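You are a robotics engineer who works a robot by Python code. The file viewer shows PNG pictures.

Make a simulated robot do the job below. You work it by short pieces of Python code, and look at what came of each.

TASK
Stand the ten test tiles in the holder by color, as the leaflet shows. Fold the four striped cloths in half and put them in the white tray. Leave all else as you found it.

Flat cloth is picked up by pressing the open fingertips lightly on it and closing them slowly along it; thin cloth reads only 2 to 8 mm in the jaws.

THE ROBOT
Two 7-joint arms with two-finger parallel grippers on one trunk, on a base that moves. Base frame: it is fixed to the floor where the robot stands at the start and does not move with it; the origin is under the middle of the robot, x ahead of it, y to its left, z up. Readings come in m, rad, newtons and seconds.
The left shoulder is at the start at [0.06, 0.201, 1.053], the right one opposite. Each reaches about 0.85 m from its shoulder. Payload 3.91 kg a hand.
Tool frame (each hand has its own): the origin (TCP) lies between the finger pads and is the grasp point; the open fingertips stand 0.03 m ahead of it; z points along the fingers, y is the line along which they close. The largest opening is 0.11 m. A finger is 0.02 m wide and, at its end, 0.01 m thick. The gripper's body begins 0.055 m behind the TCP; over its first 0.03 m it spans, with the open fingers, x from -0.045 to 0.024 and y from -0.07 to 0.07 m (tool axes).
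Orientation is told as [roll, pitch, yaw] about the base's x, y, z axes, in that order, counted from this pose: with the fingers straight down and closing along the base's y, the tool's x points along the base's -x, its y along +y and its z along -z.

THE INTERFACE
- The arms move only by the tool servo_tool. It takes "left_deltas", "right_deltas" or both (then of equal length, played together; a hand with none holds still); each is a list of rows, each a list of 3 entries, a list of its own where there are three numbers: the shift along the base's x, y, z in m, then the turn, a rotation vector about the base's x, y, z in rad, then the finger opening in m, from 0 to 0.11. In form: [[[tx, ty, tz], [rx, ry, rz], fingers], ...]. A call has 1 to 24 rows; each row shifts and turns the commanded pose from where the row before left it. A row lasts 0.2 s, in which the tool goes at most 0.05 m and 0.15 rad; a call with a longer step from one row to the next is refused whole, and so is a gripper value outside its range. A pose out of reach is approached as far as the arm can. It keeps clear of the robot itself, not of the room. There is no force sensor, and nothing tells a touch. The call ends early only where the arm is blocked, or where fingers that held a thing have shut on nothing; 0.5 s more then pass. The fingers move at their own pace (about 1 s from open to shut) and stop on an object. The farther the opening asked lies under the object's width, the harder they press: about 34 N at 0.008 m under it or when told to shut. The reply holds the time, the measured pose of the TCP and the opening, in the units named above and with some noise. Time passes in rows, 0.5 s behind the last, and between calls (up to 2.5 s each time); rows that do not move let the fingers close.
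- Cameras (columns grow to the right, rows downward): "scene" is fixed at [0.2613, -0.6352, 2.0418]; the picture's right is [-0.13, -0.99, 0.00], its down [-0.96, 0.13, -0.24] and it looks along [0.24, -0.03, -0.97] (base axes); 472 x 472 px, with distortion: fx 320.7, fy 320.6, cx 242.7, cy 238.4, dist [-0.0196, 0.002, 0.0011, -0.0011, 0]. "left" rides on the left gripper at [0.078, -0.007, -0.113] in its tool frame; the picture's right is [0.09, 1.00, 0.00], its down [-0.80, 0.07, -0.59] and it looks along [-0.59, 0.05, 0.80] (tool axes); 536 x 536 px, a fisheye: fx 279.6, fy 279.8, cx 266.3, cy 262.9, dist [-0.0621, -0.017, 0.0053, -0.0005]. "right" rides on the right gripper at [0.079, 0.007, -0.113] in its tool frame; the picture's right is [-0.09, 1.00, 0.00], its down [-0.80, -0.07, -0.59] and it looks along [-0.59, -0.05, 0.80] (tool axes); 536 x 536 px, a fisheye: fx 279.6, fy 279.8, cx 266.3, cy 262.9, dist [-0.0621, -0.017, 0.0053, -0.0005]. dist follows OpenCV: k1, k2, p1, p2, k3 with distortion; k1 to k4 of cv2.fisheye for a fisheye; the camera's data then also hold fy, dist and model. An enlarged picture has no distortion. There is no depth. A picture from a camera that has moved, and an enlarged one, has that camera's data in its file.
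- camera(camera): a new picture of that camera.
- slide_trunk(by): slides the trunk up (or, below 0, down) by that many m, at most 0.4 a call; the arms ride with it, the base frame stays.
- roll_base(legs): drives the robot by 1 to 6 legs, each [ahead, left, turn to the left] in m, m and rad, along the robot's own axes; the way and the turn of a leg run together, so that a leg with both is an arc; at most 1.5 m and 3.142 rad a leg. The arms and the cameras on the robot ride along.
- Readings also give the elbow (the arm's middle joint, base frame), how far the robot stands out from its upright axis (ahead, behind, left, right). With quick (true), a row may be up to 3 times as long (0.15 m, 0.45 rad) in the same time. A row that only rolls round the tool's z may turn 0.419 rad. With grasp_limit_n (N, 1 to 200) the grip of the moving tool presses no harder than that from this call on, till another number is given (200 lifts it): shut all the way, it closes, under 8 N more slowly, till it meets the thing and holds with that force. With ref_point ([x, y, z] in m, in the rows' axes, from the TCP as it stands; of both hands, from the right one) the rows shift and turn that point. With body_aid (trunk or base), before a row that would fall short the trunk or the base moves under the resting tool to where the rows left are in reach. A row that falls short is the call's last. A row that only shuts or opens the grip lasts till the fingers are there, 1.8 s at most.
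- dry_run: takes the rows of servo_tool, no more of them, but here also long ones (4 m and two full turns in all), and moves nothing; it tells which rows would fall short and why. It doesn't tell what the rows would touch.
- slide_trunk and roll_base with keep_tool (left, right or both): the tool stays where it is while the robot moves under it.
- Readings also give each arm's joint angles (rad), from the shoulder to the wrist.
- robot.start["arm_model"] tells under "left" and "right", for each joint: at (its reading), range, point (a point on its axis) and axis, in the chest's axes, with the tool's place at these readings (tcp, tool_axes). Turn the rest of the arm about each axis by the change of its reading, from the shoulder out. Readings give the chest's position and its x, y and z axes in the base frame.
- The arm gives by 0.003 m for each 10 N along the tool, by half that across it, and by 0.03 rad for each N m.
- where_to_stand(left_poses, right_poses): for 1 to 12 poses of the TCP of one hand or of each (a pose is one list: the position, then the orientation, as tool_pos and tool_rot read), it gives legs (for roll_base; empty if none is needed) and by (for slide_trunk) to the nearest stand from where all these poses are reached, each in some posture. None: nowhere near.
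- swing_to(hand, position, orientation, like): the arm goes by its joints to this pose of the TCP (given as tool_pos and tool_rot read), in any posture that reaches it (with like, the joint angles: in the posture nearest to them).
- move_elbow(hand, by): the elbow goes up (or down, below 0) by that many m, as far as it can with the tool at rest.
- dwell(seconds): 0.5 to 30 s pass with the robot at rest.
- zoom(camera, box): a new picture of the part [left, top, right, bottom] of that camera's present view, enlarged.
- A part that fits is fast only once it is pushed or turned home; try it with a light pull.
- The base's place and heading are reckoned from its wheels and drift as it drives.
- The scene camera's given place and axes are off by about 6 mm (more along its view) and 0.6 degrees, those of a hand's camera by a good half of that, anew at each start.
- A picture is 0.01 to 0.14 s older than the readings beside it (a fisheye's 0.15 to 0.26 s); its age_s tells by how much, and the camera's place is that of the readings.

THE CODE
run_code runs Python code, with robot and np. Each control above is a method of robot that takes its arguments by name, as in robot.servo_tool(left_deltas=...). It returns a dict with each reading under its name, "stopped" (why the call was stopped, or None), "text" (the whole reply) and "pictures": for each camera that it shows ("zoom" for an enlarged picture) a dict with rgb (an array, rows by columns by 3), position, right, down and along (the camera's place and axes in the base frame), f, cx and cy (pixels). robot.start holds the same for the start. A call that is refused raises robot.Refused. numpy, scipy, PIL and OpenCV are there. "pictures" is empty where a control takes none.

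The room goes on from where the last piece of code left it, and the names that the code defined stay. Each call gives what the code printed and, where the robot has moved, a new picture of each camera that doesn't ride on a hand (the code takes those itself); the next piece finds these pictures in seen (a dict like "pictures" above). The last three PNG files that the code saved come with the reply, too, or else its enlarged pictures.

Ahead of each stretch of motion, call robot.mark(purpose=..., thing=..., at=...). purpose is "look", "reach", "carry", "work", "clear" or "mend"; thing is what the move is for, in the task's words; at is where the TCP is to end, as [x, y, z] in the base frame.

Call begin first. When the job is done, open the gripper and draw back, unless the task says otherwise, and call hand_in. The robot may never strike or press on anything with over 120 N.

Request:
begin()

```text
The code runs in /workdir/runs/start0.
clock: 0.0
left_tool_pos: [0.3744, -0.0471, 1.0649]
left_tool_rot: [0.0, 0.0, 0.0]
left_width: 0.1099
left_joint angles: [-0.887, 0.552, -0.157, 1.595, -0.183, 1.244, 0.822]
left_elbow: [0.172, 0.171, 1.371]
right_tool_pos: [0.1824, -0.5676, 1.02]
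right_tool_rot: [0.0, 0.002, 0.0]
right_width: 0.1099
right_joint angles: [1.136, 0.002, -0.03, 1.731, -0.154, 1.089, -1.117]
right_elbow: [0.06, -0.318, 1.37]
trunk travel left (down, up): [-0.497, 0.093]
robot x, y, heading: [-0.0013, 0.0009, -0.0]
stands out: [0.43, 0.29, 0.3, 0.64]
chest position: [0.0011, -0.0013, 1.0529]
chest axes: [[1.0, 0.0, -0.001], [0.0, 1.0, 0.0013], [0.001, -0.0013, 1.0]]
at 0 s; pictures: scene
```

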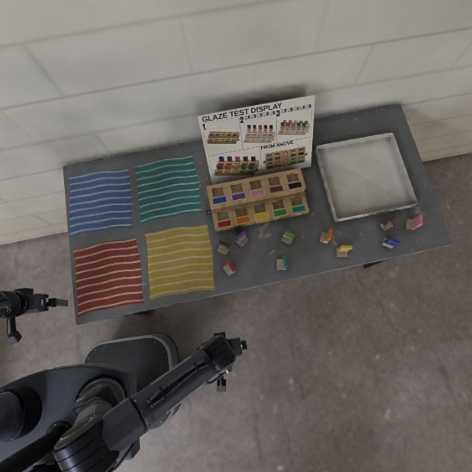

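```python
from PIL import Image
import json
print(robot.start.keys())
print({k:v for k,v in robot.start.items() if k not in('pictures','text')})
p=robot.start['pictures']['scene']
print({k:v for k,v in p.items() if k!='rgb'})
z=robot.zoom(camera='scene',box=[190,85,330,225])
print(z.keys())
zz=z['pictures']['zoom']; print({k:v for k,v in zz.items() if k!='rgb'}, zz['rgb'].shape)
z2=robot.zoom(camera='scene',box=[200,160,320,280])
z3=robot.zoom(camera='scene',box=[305,160,435,290])
```

```text
dict_keys(['stopped', 'text', 'clock', 'left_tool_pos', 'left_tool_rot', 'left_width', 'left_joint angles', 'left_elbow', 'right_tool_pos', 'right_tool_rot', 'right_width', 'right_joint angles', 'right_elbow', 'trunk travel left (down, up)', 'robot x, y, heading', 'stands out', 'chest position', 'chest axes', 'pictures', 'arm_model'])
{'stopped': None, 'clock': 0.0, 'left_tool_pos': [0.3744, -0.0471, 1.0649], 'left_tool_rot': [0.0, 0.0, 0.0], 'left_width': 0.1099, 'left_joint angles': [-0.887, 0.552, -0.157, 1.595, -0.183, 1.244, 0.822], 'left_elbow': [0.172, 0.171, 1.371], 'right_tool_pos': [0.1824, -0.5676, 1.02], 'right_tool_rot': [0.0, 0.002, 0.0], 'right_width': 0.1099, 'right_joint angles': [1.136, 0.002, -0.03, 1.731, -0.154, 1.089, -1.117], 'right_elbow': [0.06, -0.318, 1.37], 'trunk travel left (down, up)': [-0.497, 0.093], 'robot x, y, heading': [-0.0013, 0.0009, -0.0], 'stands out': [0.43, 0.29, 0.3, 0.64], 'chest position': [0.0011, -0.0013, 1.0529], 'chest axes': [[1.0, 0.0, -0.001], [0.0, 1.0, 0.0013], [0.001, -0.0013, 1.0]], 'arm_model': {'left': {'at': [-0.88593, 0.55222, -0.15673, 1.59541, -0.18291, 1.24372, 0.82222], 'range': [[-2.25147, 2.25147], [-1.46608, 2.05949], [-2.56563, 2.56563], [0.03491, 2.6529], [-2.86234, 2.86234], [-2.00713, 2.00713], [-3.00197, 3.00197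]], 'point': [[0.0591, 0.1474, -0.1511], [0.0589, 0.2027, 0.0], [0.0925, 0.1938, 0.0953], [0.1708, 0.1728, 0.3176], [0.2351, 0.1034, 0.2858], [0.3719, -0.044, 0.2181], [0.372, -0.0441, 0.1481]], 'axis': [[-0.0009, 0.3441, 0.939], [0.7748, 0.5939, -0.2169], [-0.3309, 0.0886, -0.9395], [0.6812, 0.7114, -0.1728], [-0.6447, 0.6948, 0.3188], [0.7329, 0.6803, -0.0004], [-0.0014, 0.0021, 1.0]], 'slides': [False, False, False, False, False, False, False], 'tcp': [0.3722, -0.0444, 0.0131], 'tool_axes': [[-1.0, 0.0003, -0.0014], [0.0003, 1.0, -0.0021], [0.0014, -0.0021, -1.0]]}, 'right': {'at': [1.13708, 0.00105, -0.02897, 1.73172, -0.15307, 1.08943, -1.11701], 'range': [[-2.25147, 2.25147], [-1.46608, 2.05949], [-2.56563, 2.56563], [0.03491, 2.6529], [-2.86234, 2.86234], [-2.00713, 2.00713], [-3.00197, 3.00197]], 'point': [[0.0591, -0.1451, -0.1507], [0.0589, -0.2001, 0.0005], [0.0589, -0.2348, 0.0958], [0.0588, -0.3159, 0.3181], [0.0976, -0.3955, 0.272], [0.1802, -0.5647, 0.1742], [0.1802, -0.5648, 0.1042]], 'axis': [[0.0009, 0.3417, -0.9398], [0.9073, 0.395, 0.1445], [-0.0005, -0.3426, 0.9395], [0.9191, 0.3701, 0.1355], [0.3891, -0.7974, -0.4612], [0.8988, 0.4384, 0.0001], [0.001, -0.0017, -1.0]], 'slides': [False, False, False, False, False, False, False], 'tcp': [0.1804, -0.565, -0.0308], 'tool_axes': [[-1.0, 0.0, -0.001], [0.0, 1.0, -0.0017], [0.001, -0.0017, -1.0]]}}}
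{'position': array([ 0.2613, -0.6352,  2.0418]), 'right': array([-0.1339, -0.991 ,  0.    ]), 'down': array([-0.9614,  0.1299, -0.2424]), 'along': array([ 0.2403, -0.0325, -0.9702]), 'f': 320.7, 'cx': 242.7, 'cy': 238.4, 'fy': 320.6, 'dist': array([-0.0196,  0.002 ,  0.0011, -0.0011,  0.    ]), 'model': 'radial', 'age_s': 0.047}
dict_keys(['stopped', 'text', '3.34 times; it has an f, cx and cy of its own', 'pictures'])
{'position': array([ 0.2613, -0.6352,  2.0418]), 'right': array([-0.1339, -0.991 ,  0.    ]), 'down': array([-0.9614,  0.1299, -0.2424]), 'along': array([ 0.2403, -0.0325, -0.9702]), 'f': 1071.6, 'cx': 177.1, 'cy': 516.8, 'age_s': 0.047} (472, 472, 3)
at 0 s; pictures: 002_zoom.png, 003_zoom.png, 004_zoom.png
```

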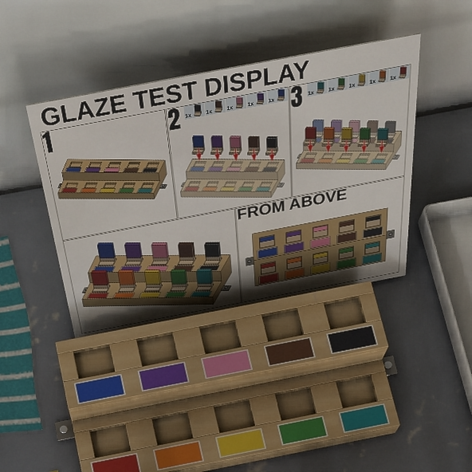

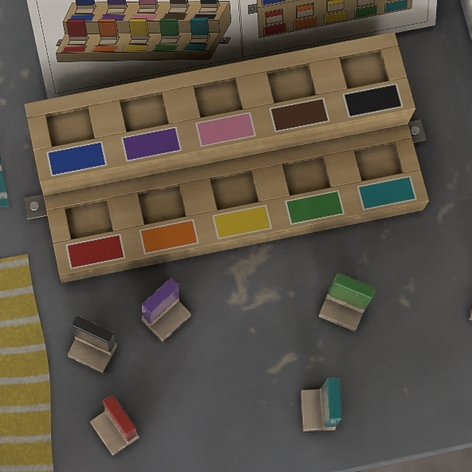

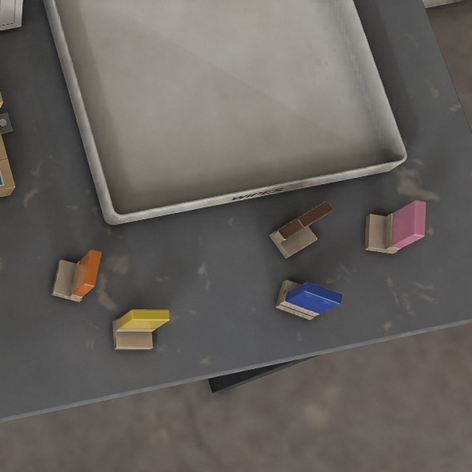

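```python
def Z(box,name,cam='scene',size=None):
    z=robot.zoom(camera=cam,box=box)['pictures']['zoom']
    im=Image.fromarray(z['rgb'])
    if size: im=im.resize((size,size),Image.LANCZOS)
    im.save(name)
    return z
a=Z([196,100,268,172],'a.png',size=944)
b=Z([248,90,320,162],'b.png',size=944)
c=Z([200,135,280,215],'c.png',size=944)
```

```text
at 0 s; pictures: a.png, b.png, c.png
```

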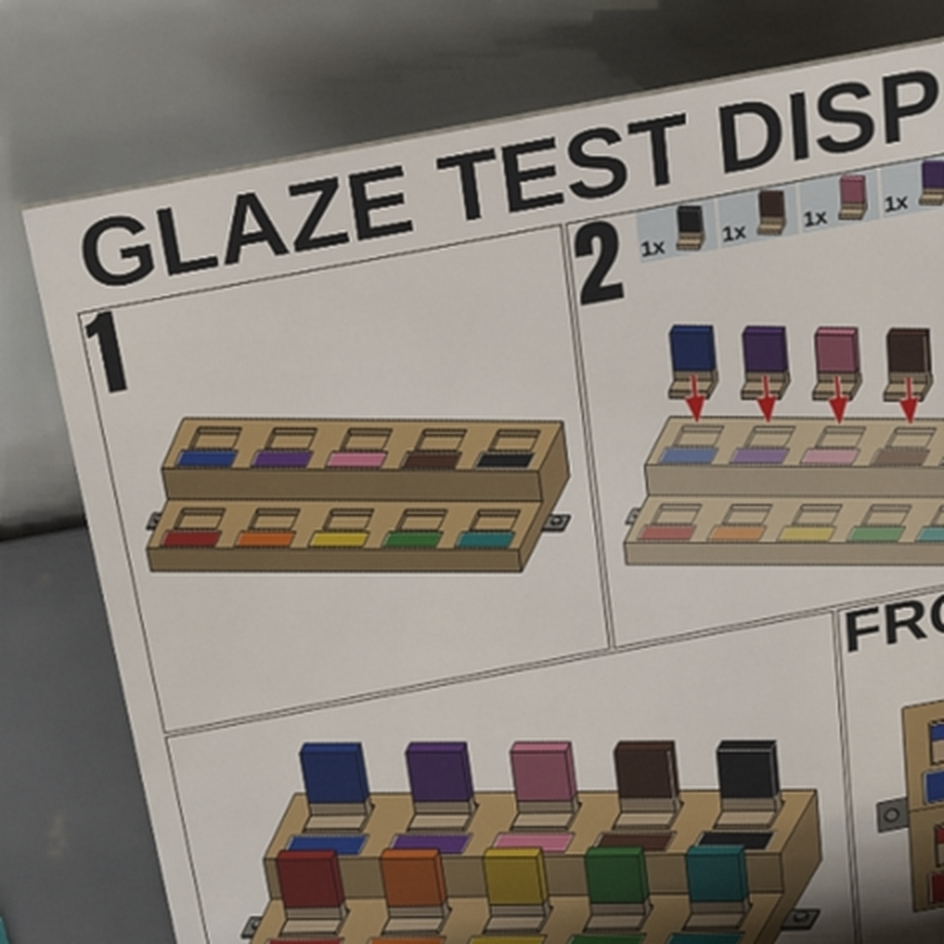

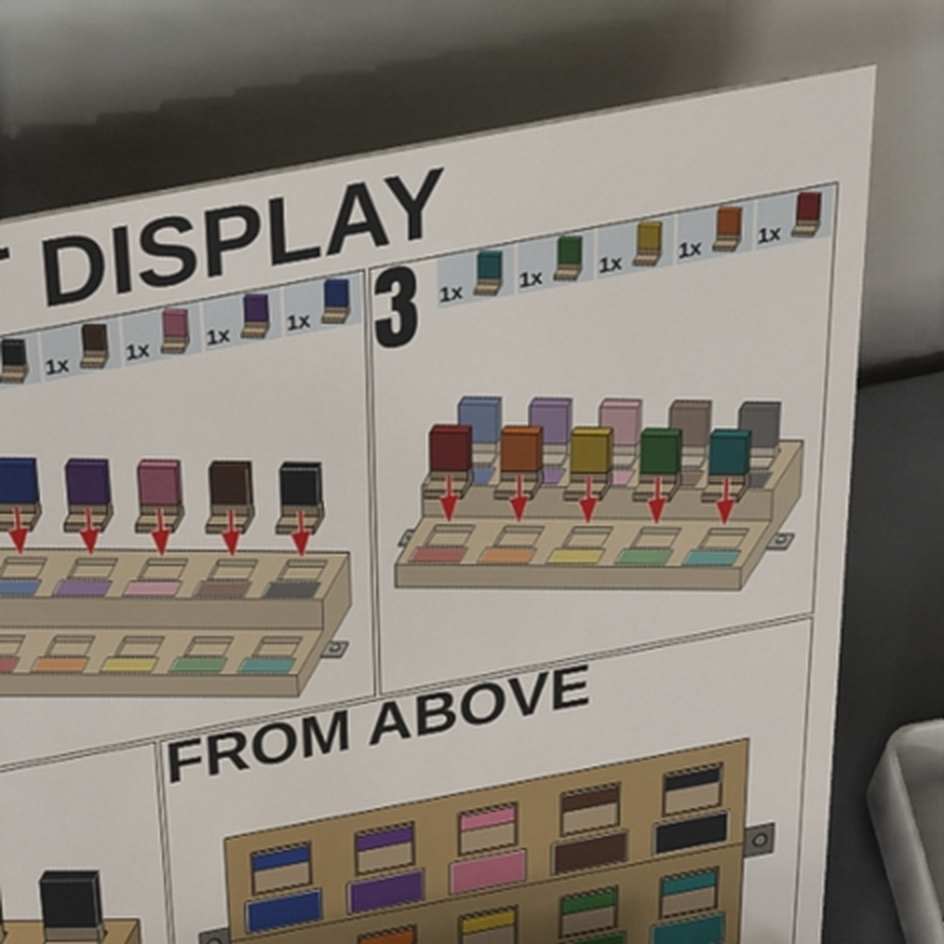

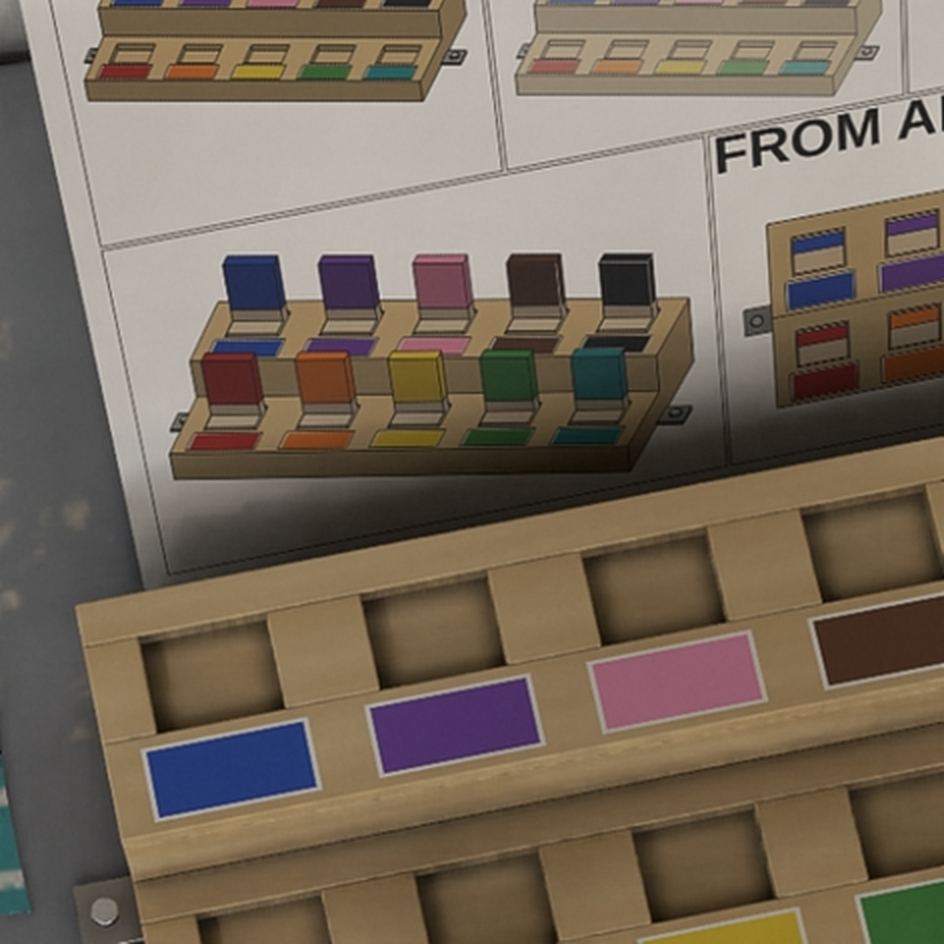

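```python
L0=robot.camera(camera='left')['pictures']['left']
R0=robot.camera(camera='right')['pictures']['right']
print({k:v for k,v in L0.items() if k!='rgb'})
print({k:v for k,v in R0.items() if k!='rgb'})
Image.fromarray(np.hstack([L0['rgb'],R0['rgb']])).save('a.png')
b=Z([208,215,304,285][0:2]+[304,311],'b.png',size=944)
c=Z([305,190,435,320],'c.png',size=944)
```

```text
{'position': array([ 0.2951, -0.054 ,  1.178 ]), 'right': array([-8.710e-02,  9.961e-01,  1.000e-04]), 'down': array([0.8011, 0.07  , 0.5945]), 'along': array([ 0.5921,  0.0519, -0.8042]), 'f': 279.6, 'cx': 266.3, 'cy': 262.9, 'fy': 279.8, 'dist': array([-0.0621, -0.017 ,  0.0053, -0.0005]), 'model': 'fisheye', 'age_s': 0.176}
{'position': array([ 0.1042, -0.562 ,  1.1329]), 'right': array([8.840e-02, 9.961e-01, 4.000e-04]), 'down': array([ 0.8013, -0.0713,  0.594 ]), 'along': array([ 0.5917, -0.0522, -0.8045]), 'f': 279.6, 'cx': 266.3, 'cy': 262.9, 'fy': 279.8, 'dist': array([-0.0621, -0.017 ,  0.0053, -0.0005]), 'model': 'fisheye', 'age_s': 0.233}
at 0 s; pictures: a.png, b.png, c.png
```

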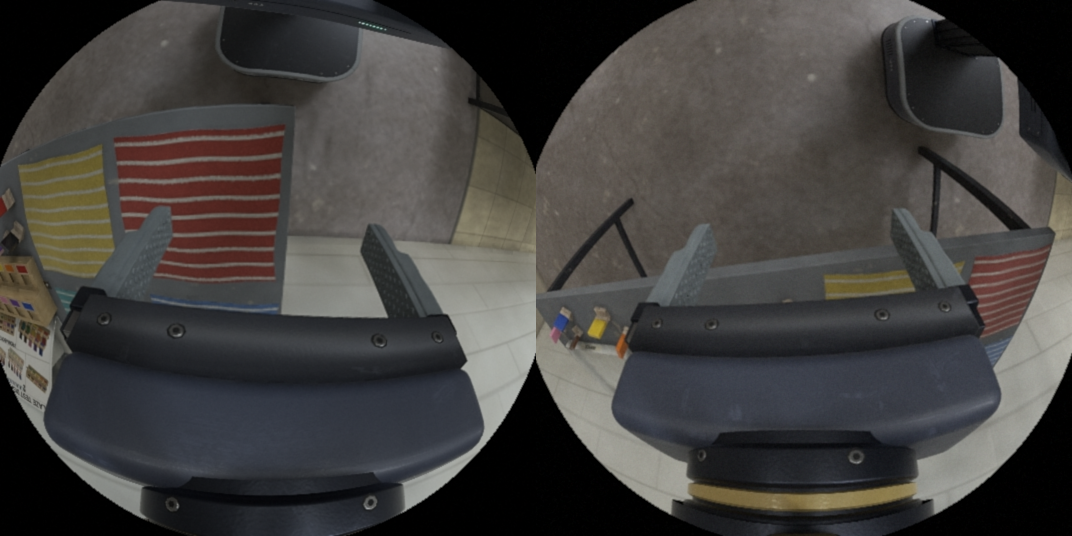

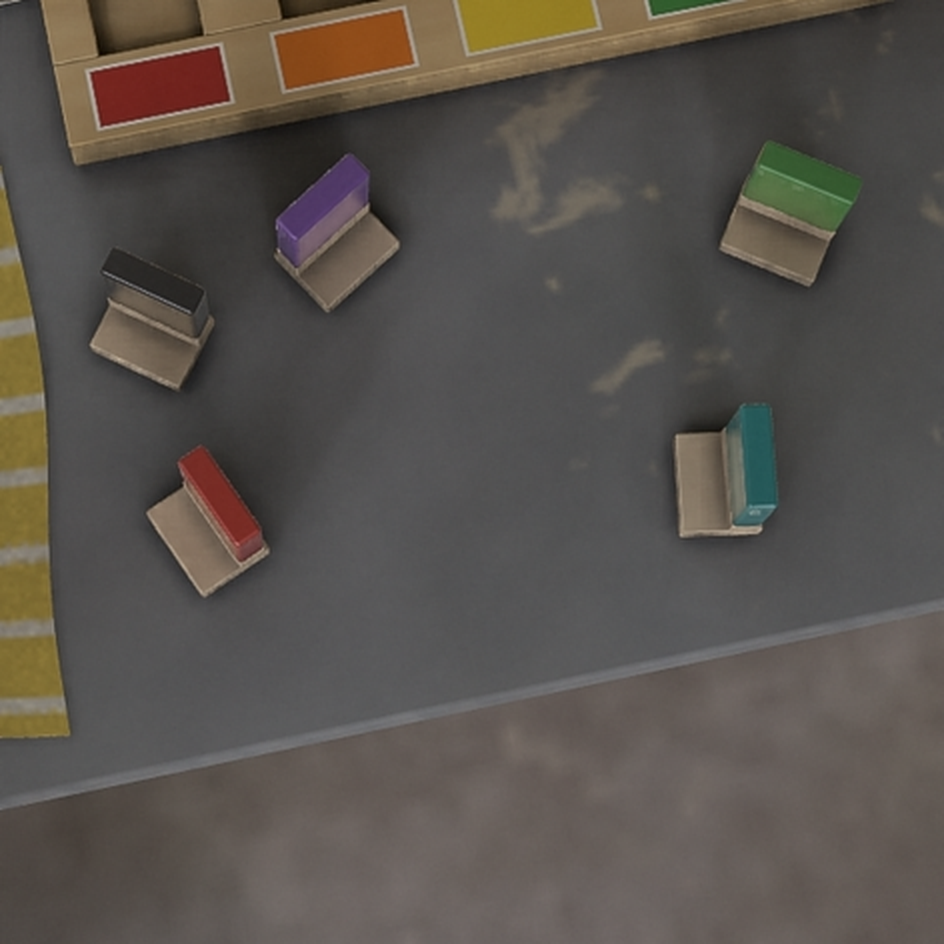

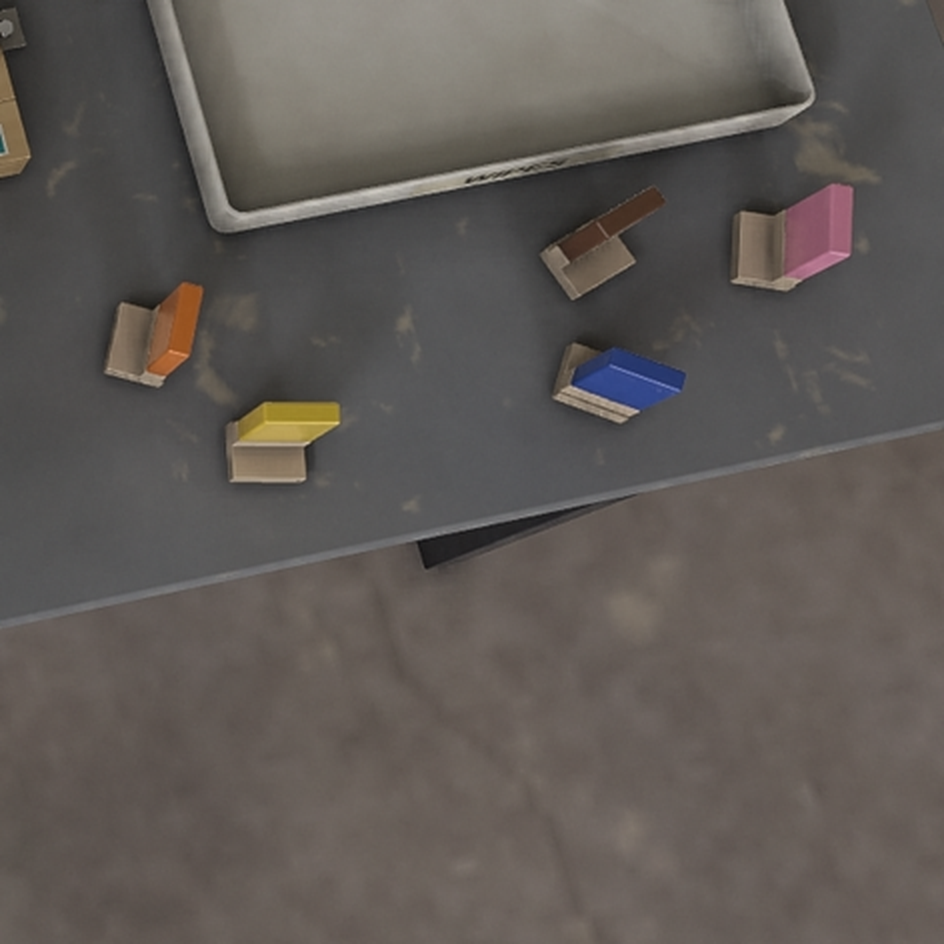

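```python
import cv2
from scipy.spatial.transform import Rotation as Rot
from scipy.optimize import least_squares
def camR(p):
    R=np.array([p['right'],p['down'],p['along']],float).T
    u,s,vt=np.linalg.svd(R); return u@vt
def ray(p,uv):
    uv=np.array(uv,float).reshape(-1,1,2)
    K=np.array([[p['f'],0,p['cx']],[0,p.get('fy',p['f']),p['cy']],[0,0,1]])
    m=p.get('model')
    if m=='fisheye':
        xd=(uv[:,0,0]-K[0,2])/K[0,0]; yd=(uv[:,0,1]-K[1,2])/K[1,1]
        rd=np.hypot(xd,yd); th=rd.copy(); k=p['dist']
        for _ in range(30):
            f=th*(1+k[0]*th**2+k[1]*th**4+k[2]*th**6+k[3]*th**8)-rd
            df=1+3*k[0]*th**2+5*k[1]*th**4+7*k[2]*th**6+9*k[3]*th**8
            th-=f/df
        s=np.sin(th)/np.maximum(rd,1e-9)
        d=np.stack([xd*s,yd*s,np.cos(th)],1)
    else:
        if m=='radial': n=cv2.undistortPoints(uv,K,np.array(p['dist'],float))[:,0]
        else: n=np.stack([(uv[:,0,0]-K[0,2])/K[0,0],(uv[:,0,1]-K[1,2])/K[1,1]],1)
        d=np.hstack([n,np.ones((len(n),1))])
    d=d@camR(p).T
    return d/np.linalg.norm(d,axis=1,keepdims=True)
def proj(p,X):
    X=np.array(X,float).reshape(-1,3)
    c=(X-np.array(p['position']))@camR(p)
    fx=p['f'];fy=p.get('fy',fx);m=p.get('model')
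    if m=='fisheye':
        r=np.hypot(c[:,0],c[:,1]); th=np.arctan2(r,c[:,2]);k=p['dist']
        td=th*(1+k[0]*th**2+k[1]*th**4+k[2]*th**6+k[3]*th**8)
        x=c[:,0]/np.maximum(r,1e-9)*td;y=c[:,1]/np.maximum(r,1e-9)*td
    else:
        x=c[:,0]/c[:,2];y=c[:,1]/c[:,2]
        if m=='radial':
            k1,k2,p1,p2,k3=p['dist'];r2=x*x+y*y;g=1+k1*r2+k2*r2**2+k3*r2**3
            x,y=x*g+2*p1*x*y+p2*(r2+2*x*x),y*g+p1*(r2+2*y*y)+2*p2*x*y
    return np.stack([fx*x+p['cx'],fy*y+p['cy']],1)
def onz(p,uv,z):
    d=ray(p,uv);o=np.array(p['position']);t=(z-o[2])/d[:,2]
    return o+d*t[:,None]
def tri(obs):
    A=np.zeros((3,3));b=np.zeros(3);L=[]
    for p,uv in obs:
        d=ray(p,uv)[0];o=np.array(p['position']);M=np.eye(3)-np.outer(d,d);A+=M;b+=M@o;L.append((M,o))
    X=np.linalg.solve(A,b)
    return X,[round(float(np.linalg.norm(M@(X-o))),4) for M,o in L]
def ZZ(box,name,cam='scene',k=2):
    """zoom, upsampled k times, returns cam dict matching the saved image"""
    z=dict(robot.zoom(camera=cam,box=box)['pictures']['zoom'])
    h,w=z['rgb'].shape[:2]
    z['rgb']=cv2.resize(z['rgb'],(w*k,h*k),interpolation=cv2.INTER_CUBIC)
    z['f']*=k; z['cx']=(z['cx']+.5)*k-.5; z['cy']=(z['cy']+.5)*k-.5
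    if 'fy' in z: z['fy']*=k
    if name: Image.fromarray(z['rgb']).save(name)
    return z
np.set_printoptions(precision=4,suppress=True,linewidth=160)
S0=robot.start['pictures']['scene']
sc=ZZ([55,150,235,330],'a.png')
lc=ZZ([10,90,310,390],'b.png','left')
print({k:v for k,v in lc.items() if k!='rgb'})
```

```text
{'position': array([ 0.2951, -0.054 ,  1.178 ]), 'right': array([-0.0871,  0.9961,  0.0001]), 'down': array([0.8011, 0.07  , 0.5945]), 'along': array([ 0.5921,  0.0519, -0.8042]), 'f': 250.0, 'cx': 536.1, 'cy': 536.1, 'age_s': 0.176}
at 0 s; pictures: a.png, b.png
```

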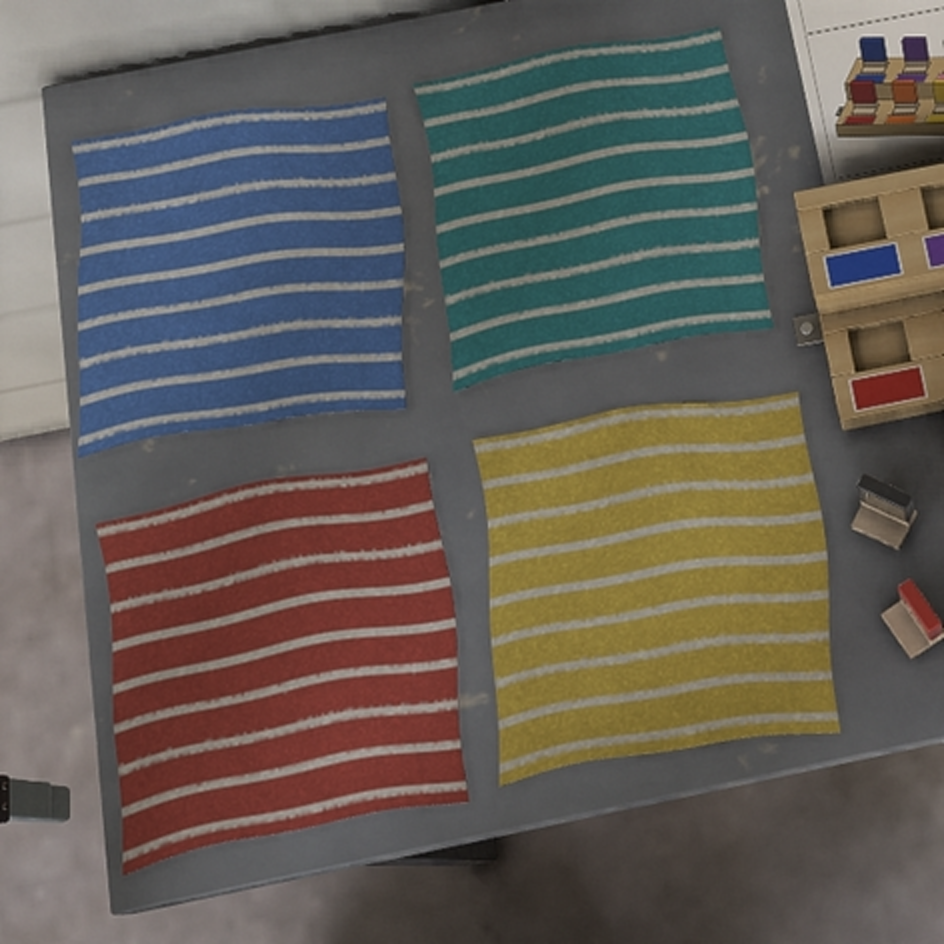

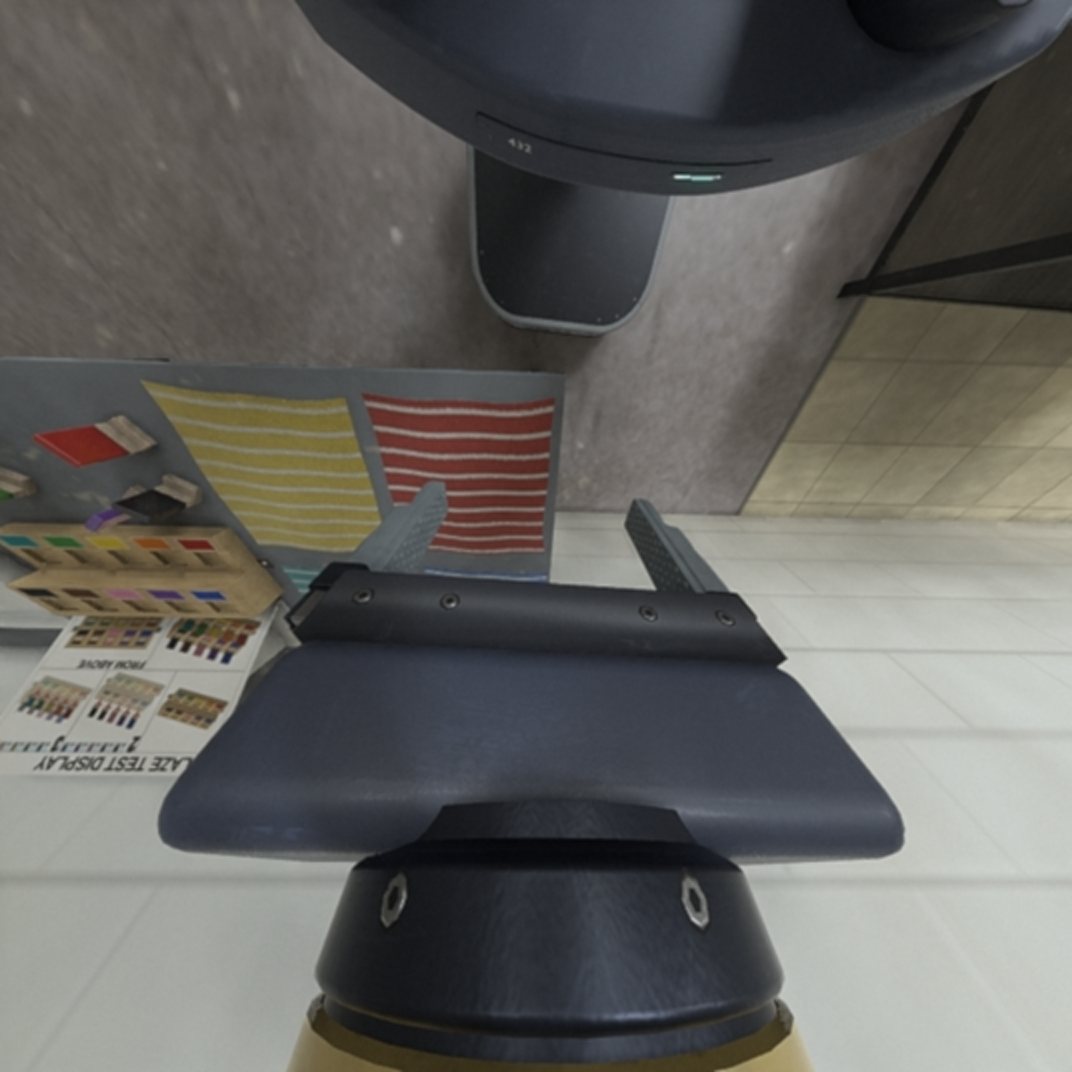

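```python
r=robot.zoom(camera='left',box=[90,90,310,310]); print(r['text'])
lc=ZZ([90,90,310,310],'b.png','left')
print({k:v for k,v in lc.items() if k!='rgb'})
rc=ZZ([270,200,520,450],'c.png','right')
print({k:v for k,v in rc.items() if k!='rgb'})
```

```text
1.63 times; it has an f, cx and cy of its own
{'position': array([ 0.2951, -0.054 ,  1.178 ]), 'right': array([-0.0871,  0.9961,  0.0001]), 'down': array([0.8011, 0.07  , 0.5945]), 'along': array([ 0.5921,  0.0519, -0.8042]), 'f': 910.8, 'cx': 899.9, 'cy': 883.3, 'age_s': 0.176}
{'position': array([ 0.1042, -0.562 ,  1.1329]), 'right': array([0.0884, 0.9961, 0.0004]), 'down': array([ 0.8013, -0.0713,  0.594 ]), 'along': array([ 0.5917, -0.0522, -0.8045]), 'f': 423.8, 'cx': 163.1, 'cy': 163.1, 'age_s': 0.233}
at 0 s; pictures: b.png, c.png
```

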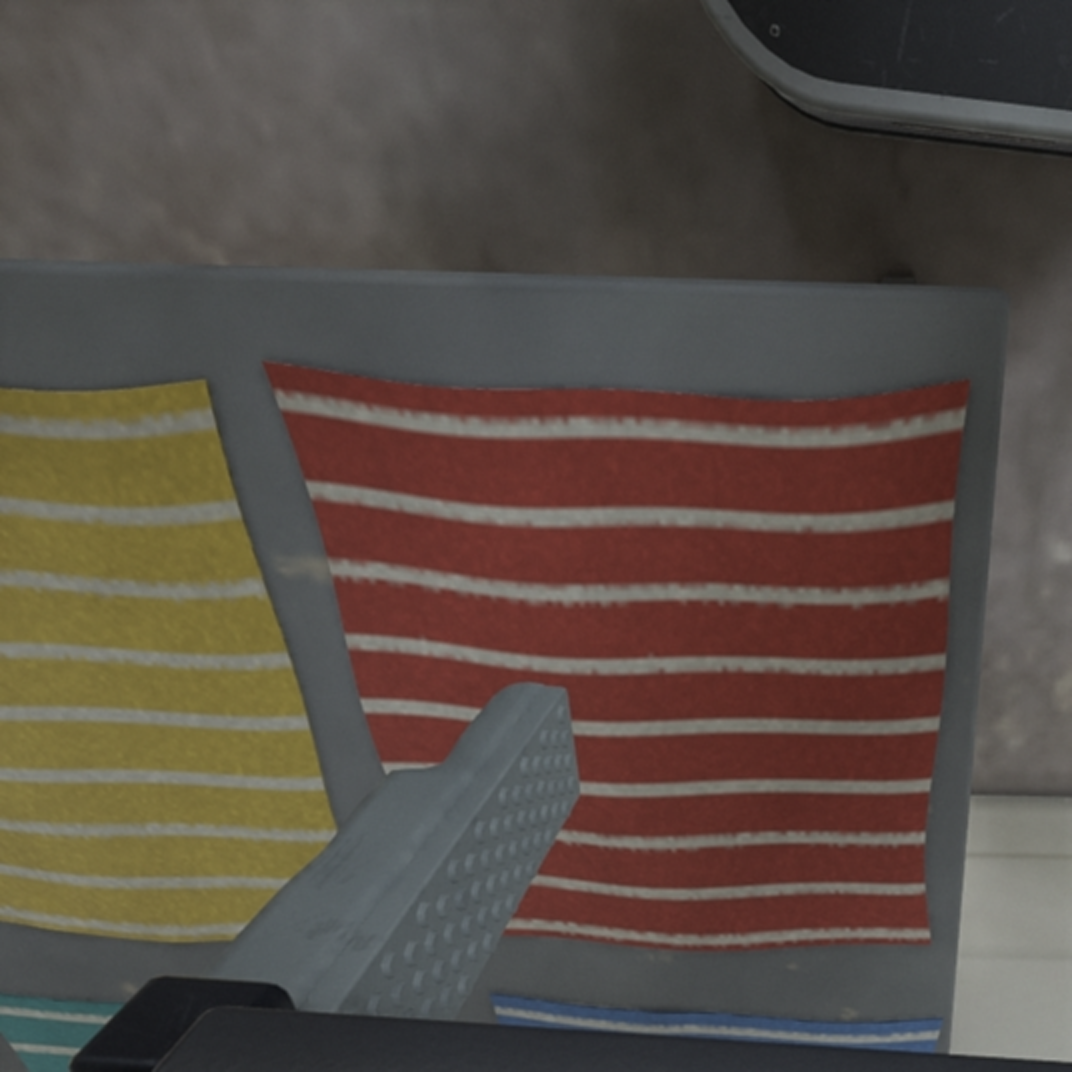

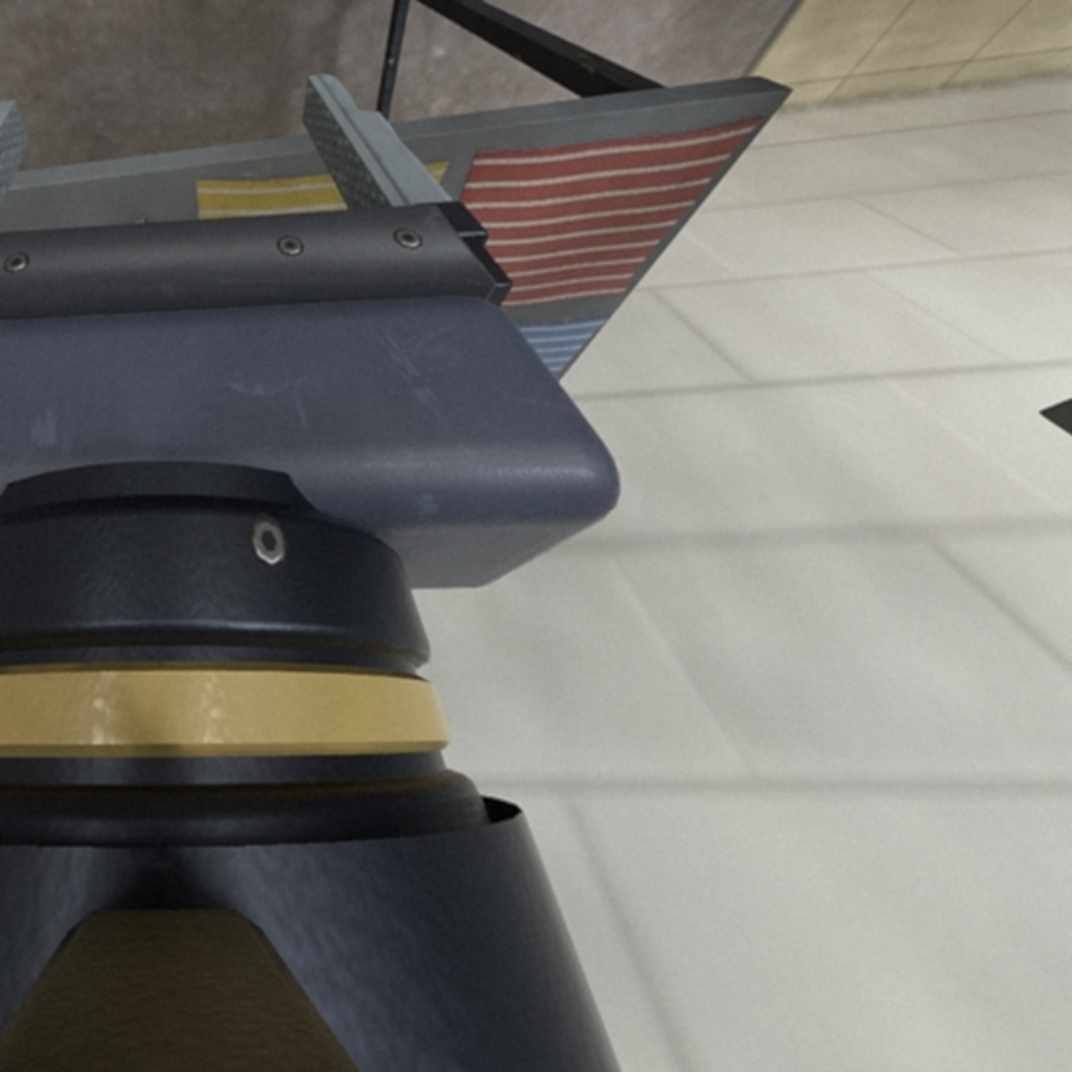

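```python
pts={'red_nl':[(sc,(124,876)),(lc,(970,379)),(rc,(762,116))],
'red_nr':[(sc,(468,801)),(lc,(263,361)),(rc,(475,152))],
'red_fl':[(sc,(96,522)),(lc,(931,942)),(rc,(623,293))],
'yel_nl':[(sc,(500,787)),(lc,(206,379)),(rc,(449,161))],
'yel_nr':[(sc,(840,733)),(rc,(196,180))],
'blue_nr':[(sc,(405,409)),(lc,(493,994))],
'blue_nl':[(sc,(79,457)),(lc,(941,1019)),(rc,(607,320))],
}
for k,o in pts.items():
    print(k,tri(o), tri(o[:2])[0], tri(o[1:])[0] if len(o)>2 else '')
```

```text
red_nl (array([ 0.3482, -0.0215,  0.7912]), [0.005, 0.005, 0.0047]) [ 0.345  -0.0241  0.8061] [ 0.3472 -0.0247  0.7907]
red_nr (array([ 0.3642, -0.2774,  0.7997]), [0.0086, 0.0058, 0.0055]) [ 0.3625 -0.2735  0.8108] [ 0.3615 -0.2827  0.7978]
red_fl (array([ 0.6174, -0.0051,  0.7927]), [0.0063, 0.0034, 0.0034]) [ 0.6116 -0.0071  0.8036] [ 0.6182 -0.0082  0.791 ]
yel_nl (array([ 0.3716, -0.3004,  0.8004]), [0.0076, 0.0053, 0.0051]) [ 0.37   -0.2966  0.8091] [ 0.3693 -0.3051  0.7987]
yel_nr (array([ 0.3819, -0.5479,  0.7897]), [0.0043, 0.0043]) [ 0.3819 -0.5479  0.7897] 
blue_nr (array([ 0.6657, -0.2456,  0.8106]), [0.0044, 0.0044]) [ 0.6657 -0.2456  0.8106] 
blue_nl (array([0.6728, 0.0053, 0.795 ]), [0.0082, 0.0021, 0.0064]) [0.6638 0.0038 0.8077] [0.6794 0.0041 0.7899]
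at 0 s; pictures: none, as the robot has not moved
```

```python
def ortho(p,x0,x1,y0,y1,z,res=0.001,grid=None):
    # image: up=+x, right=-y
    xs=np.arange(x1,x0,-res);ys=np.arange(y1,y0,-res)
    X,Y=np.meshgrid(xs,ys,indexing='ij')
    P=np.stack([X.ravel(),Y.ravel(),np.full(X.size,z)],1)
    uv=proj(p,P).astype(np.float32)
    c=(P-np.array(p['position']))@camR(p)
    if p.get('model')!='fisheye': uv[c[:,2]<0]=-10
    im=cv2.remap(p['rgb'],uv[:,0].reshape(X.shape),uv[:,1].reshape(X.shape),cv2.INTER_CUBIC)
    if grid: im=drawgrid(im,x0,x1,y0,y1,res,grid)
    return im
def drawgrid(im,x0,x1,y0,y1,res,grid):
    im=np.ascontiguousarray(im);ov=im.copy()
    for x in np.arange(np.ceil(x0/grid)*grid,x1,grid):
        r=int(round((x1-x)/res));cv2.line(ov,(0,r),(im.shape[1],r),(0,255,255),1)
    for y in np.arange(np.ceil(y0/grid)*grid,y1,grid):
        c=int(round((y1-y)/res));cv2.line(ov,(c,0),(c,im.shape[0]),(0,255,255),1)
    im=cv2.addWeighted(im,.7,ov,.3,0)
    for x in np.arange(np.ceil(x0/grid)*grid,x1,grid):
        r=int(round((x1-x)/res));cv2.putText(im,'%.2f'%x,(2,r-2),0,.4,(255,255,0),1)
    for y in np.arange(np.ceil(y0/grid)*grid,y1,grid):
        c=int(round((y1-y)/res));cv2.putText(im,'%.2f'%y,(c+2,12),0,.4,(255,255,0),1)
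    return im
big=ZZ([50,20,465,435],None)
s1=ZZ([55,130,255,330],None); s2=ZZ([185,80,335,300],None); s3=ZZ([290,95,460,275],None)
ims=[ortho(s,0.25,1.05,-1.55,0.1,0.795) for s in (big,s1,s3,s2)]
o=ims[0].copy()
for im in ims[1:]:
    m=cv2.erode((im.sum(2)>0).astype(np.uint8),np.ones((7,7)))>0; o[m]=im[m]
Image.fromarray(drawgrid(o,0.25,1.05,-1.55,0.1,0.001,0.1)).save('a.png')
```

```text
at 0 s; pictures: a.png
```

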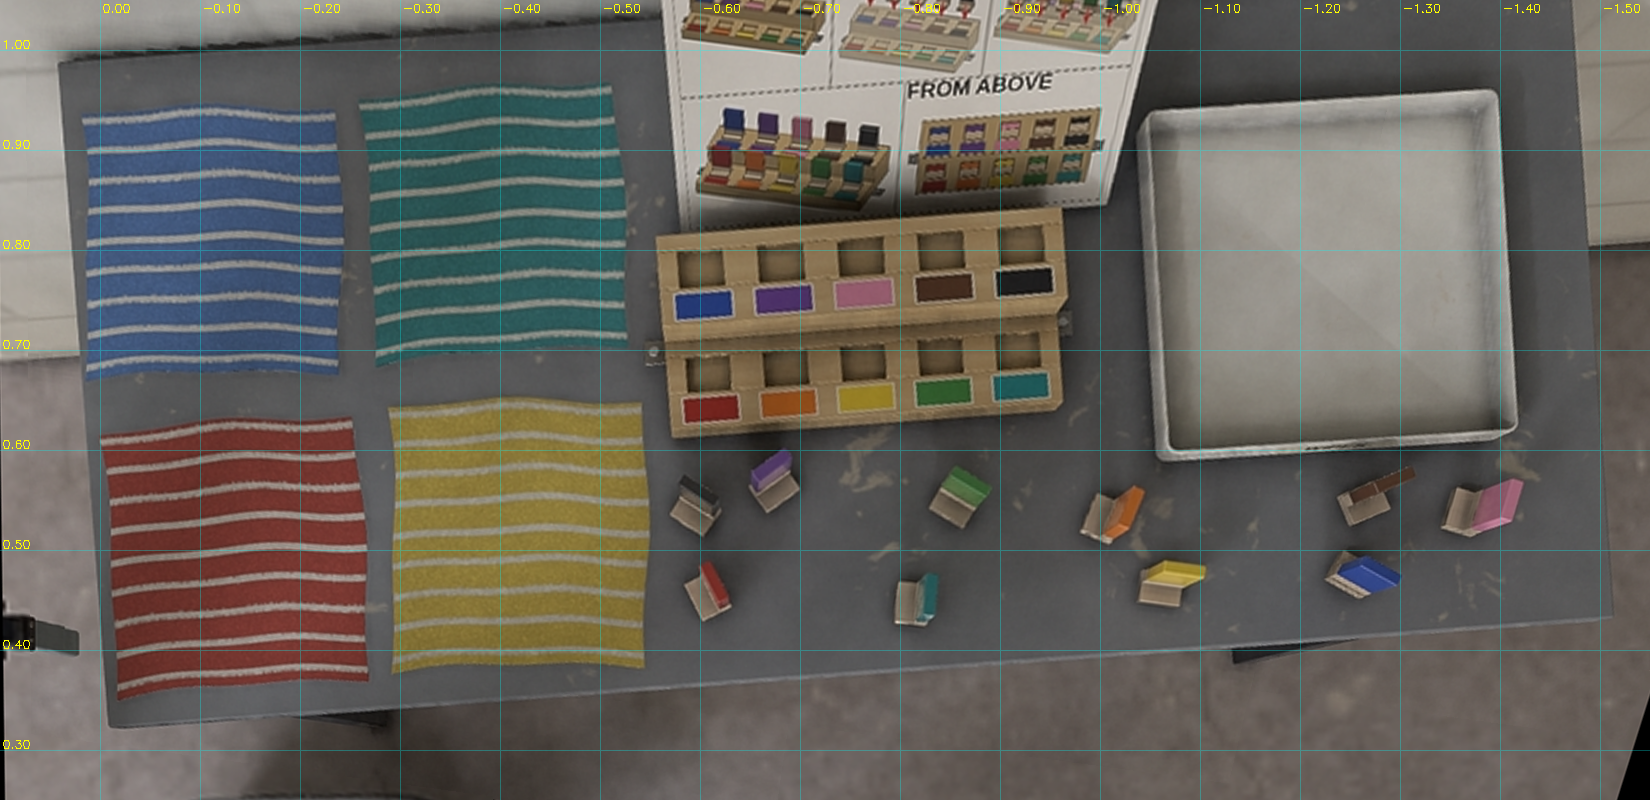

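```python
a=ZZ([0,250,220,470],'a.png')
Image.fromarray(cv2.resize(R0['rgb'],None,fx=2,fy=2,interpolation=cv2.INTER_CUBIC)).save('b.png')
c=ZZ([310,20,480,190],'c.png','right')
print({k:v for k,v in c.items() if k!='rgb'})
for nm,uv in dict(legL=(385,150),legR=(96,201)).items():
    print(nm,onz(R0,uv,0.0),onz(R0,uv,0.03))
print(onz(S0,(153,313),0.0),onz(S0,(364,268),0.0))
```

```text
{'position': array([ 0.1042, -0.562 ,  1.1329]), 'right': array([0.0884, 0.9961, 0.0004]), 'down': array([ 0.8013, -0.0713,  0.594 ]), 'along': array([ 0.5917, -0.0522, -0.8045]), 'f': 540.8, 'cx': -87.7, 'cy': 1159.9, 'age_s': 0.233}
legL [[ 0.3733 -0.065   0.    ]] [[ 0.3662 -0.0782  0.03  ]]
legR [[ 0.4682 -1.4689  0.    ]] [[ 0.4585 -1.4449  0.03  ]]
[[ 0.3684 -0.0879  0.    ]] [[ 0.468  -1.4515  0.    ]]
at 0 s; pictures: a.png, b.png, c.png
```

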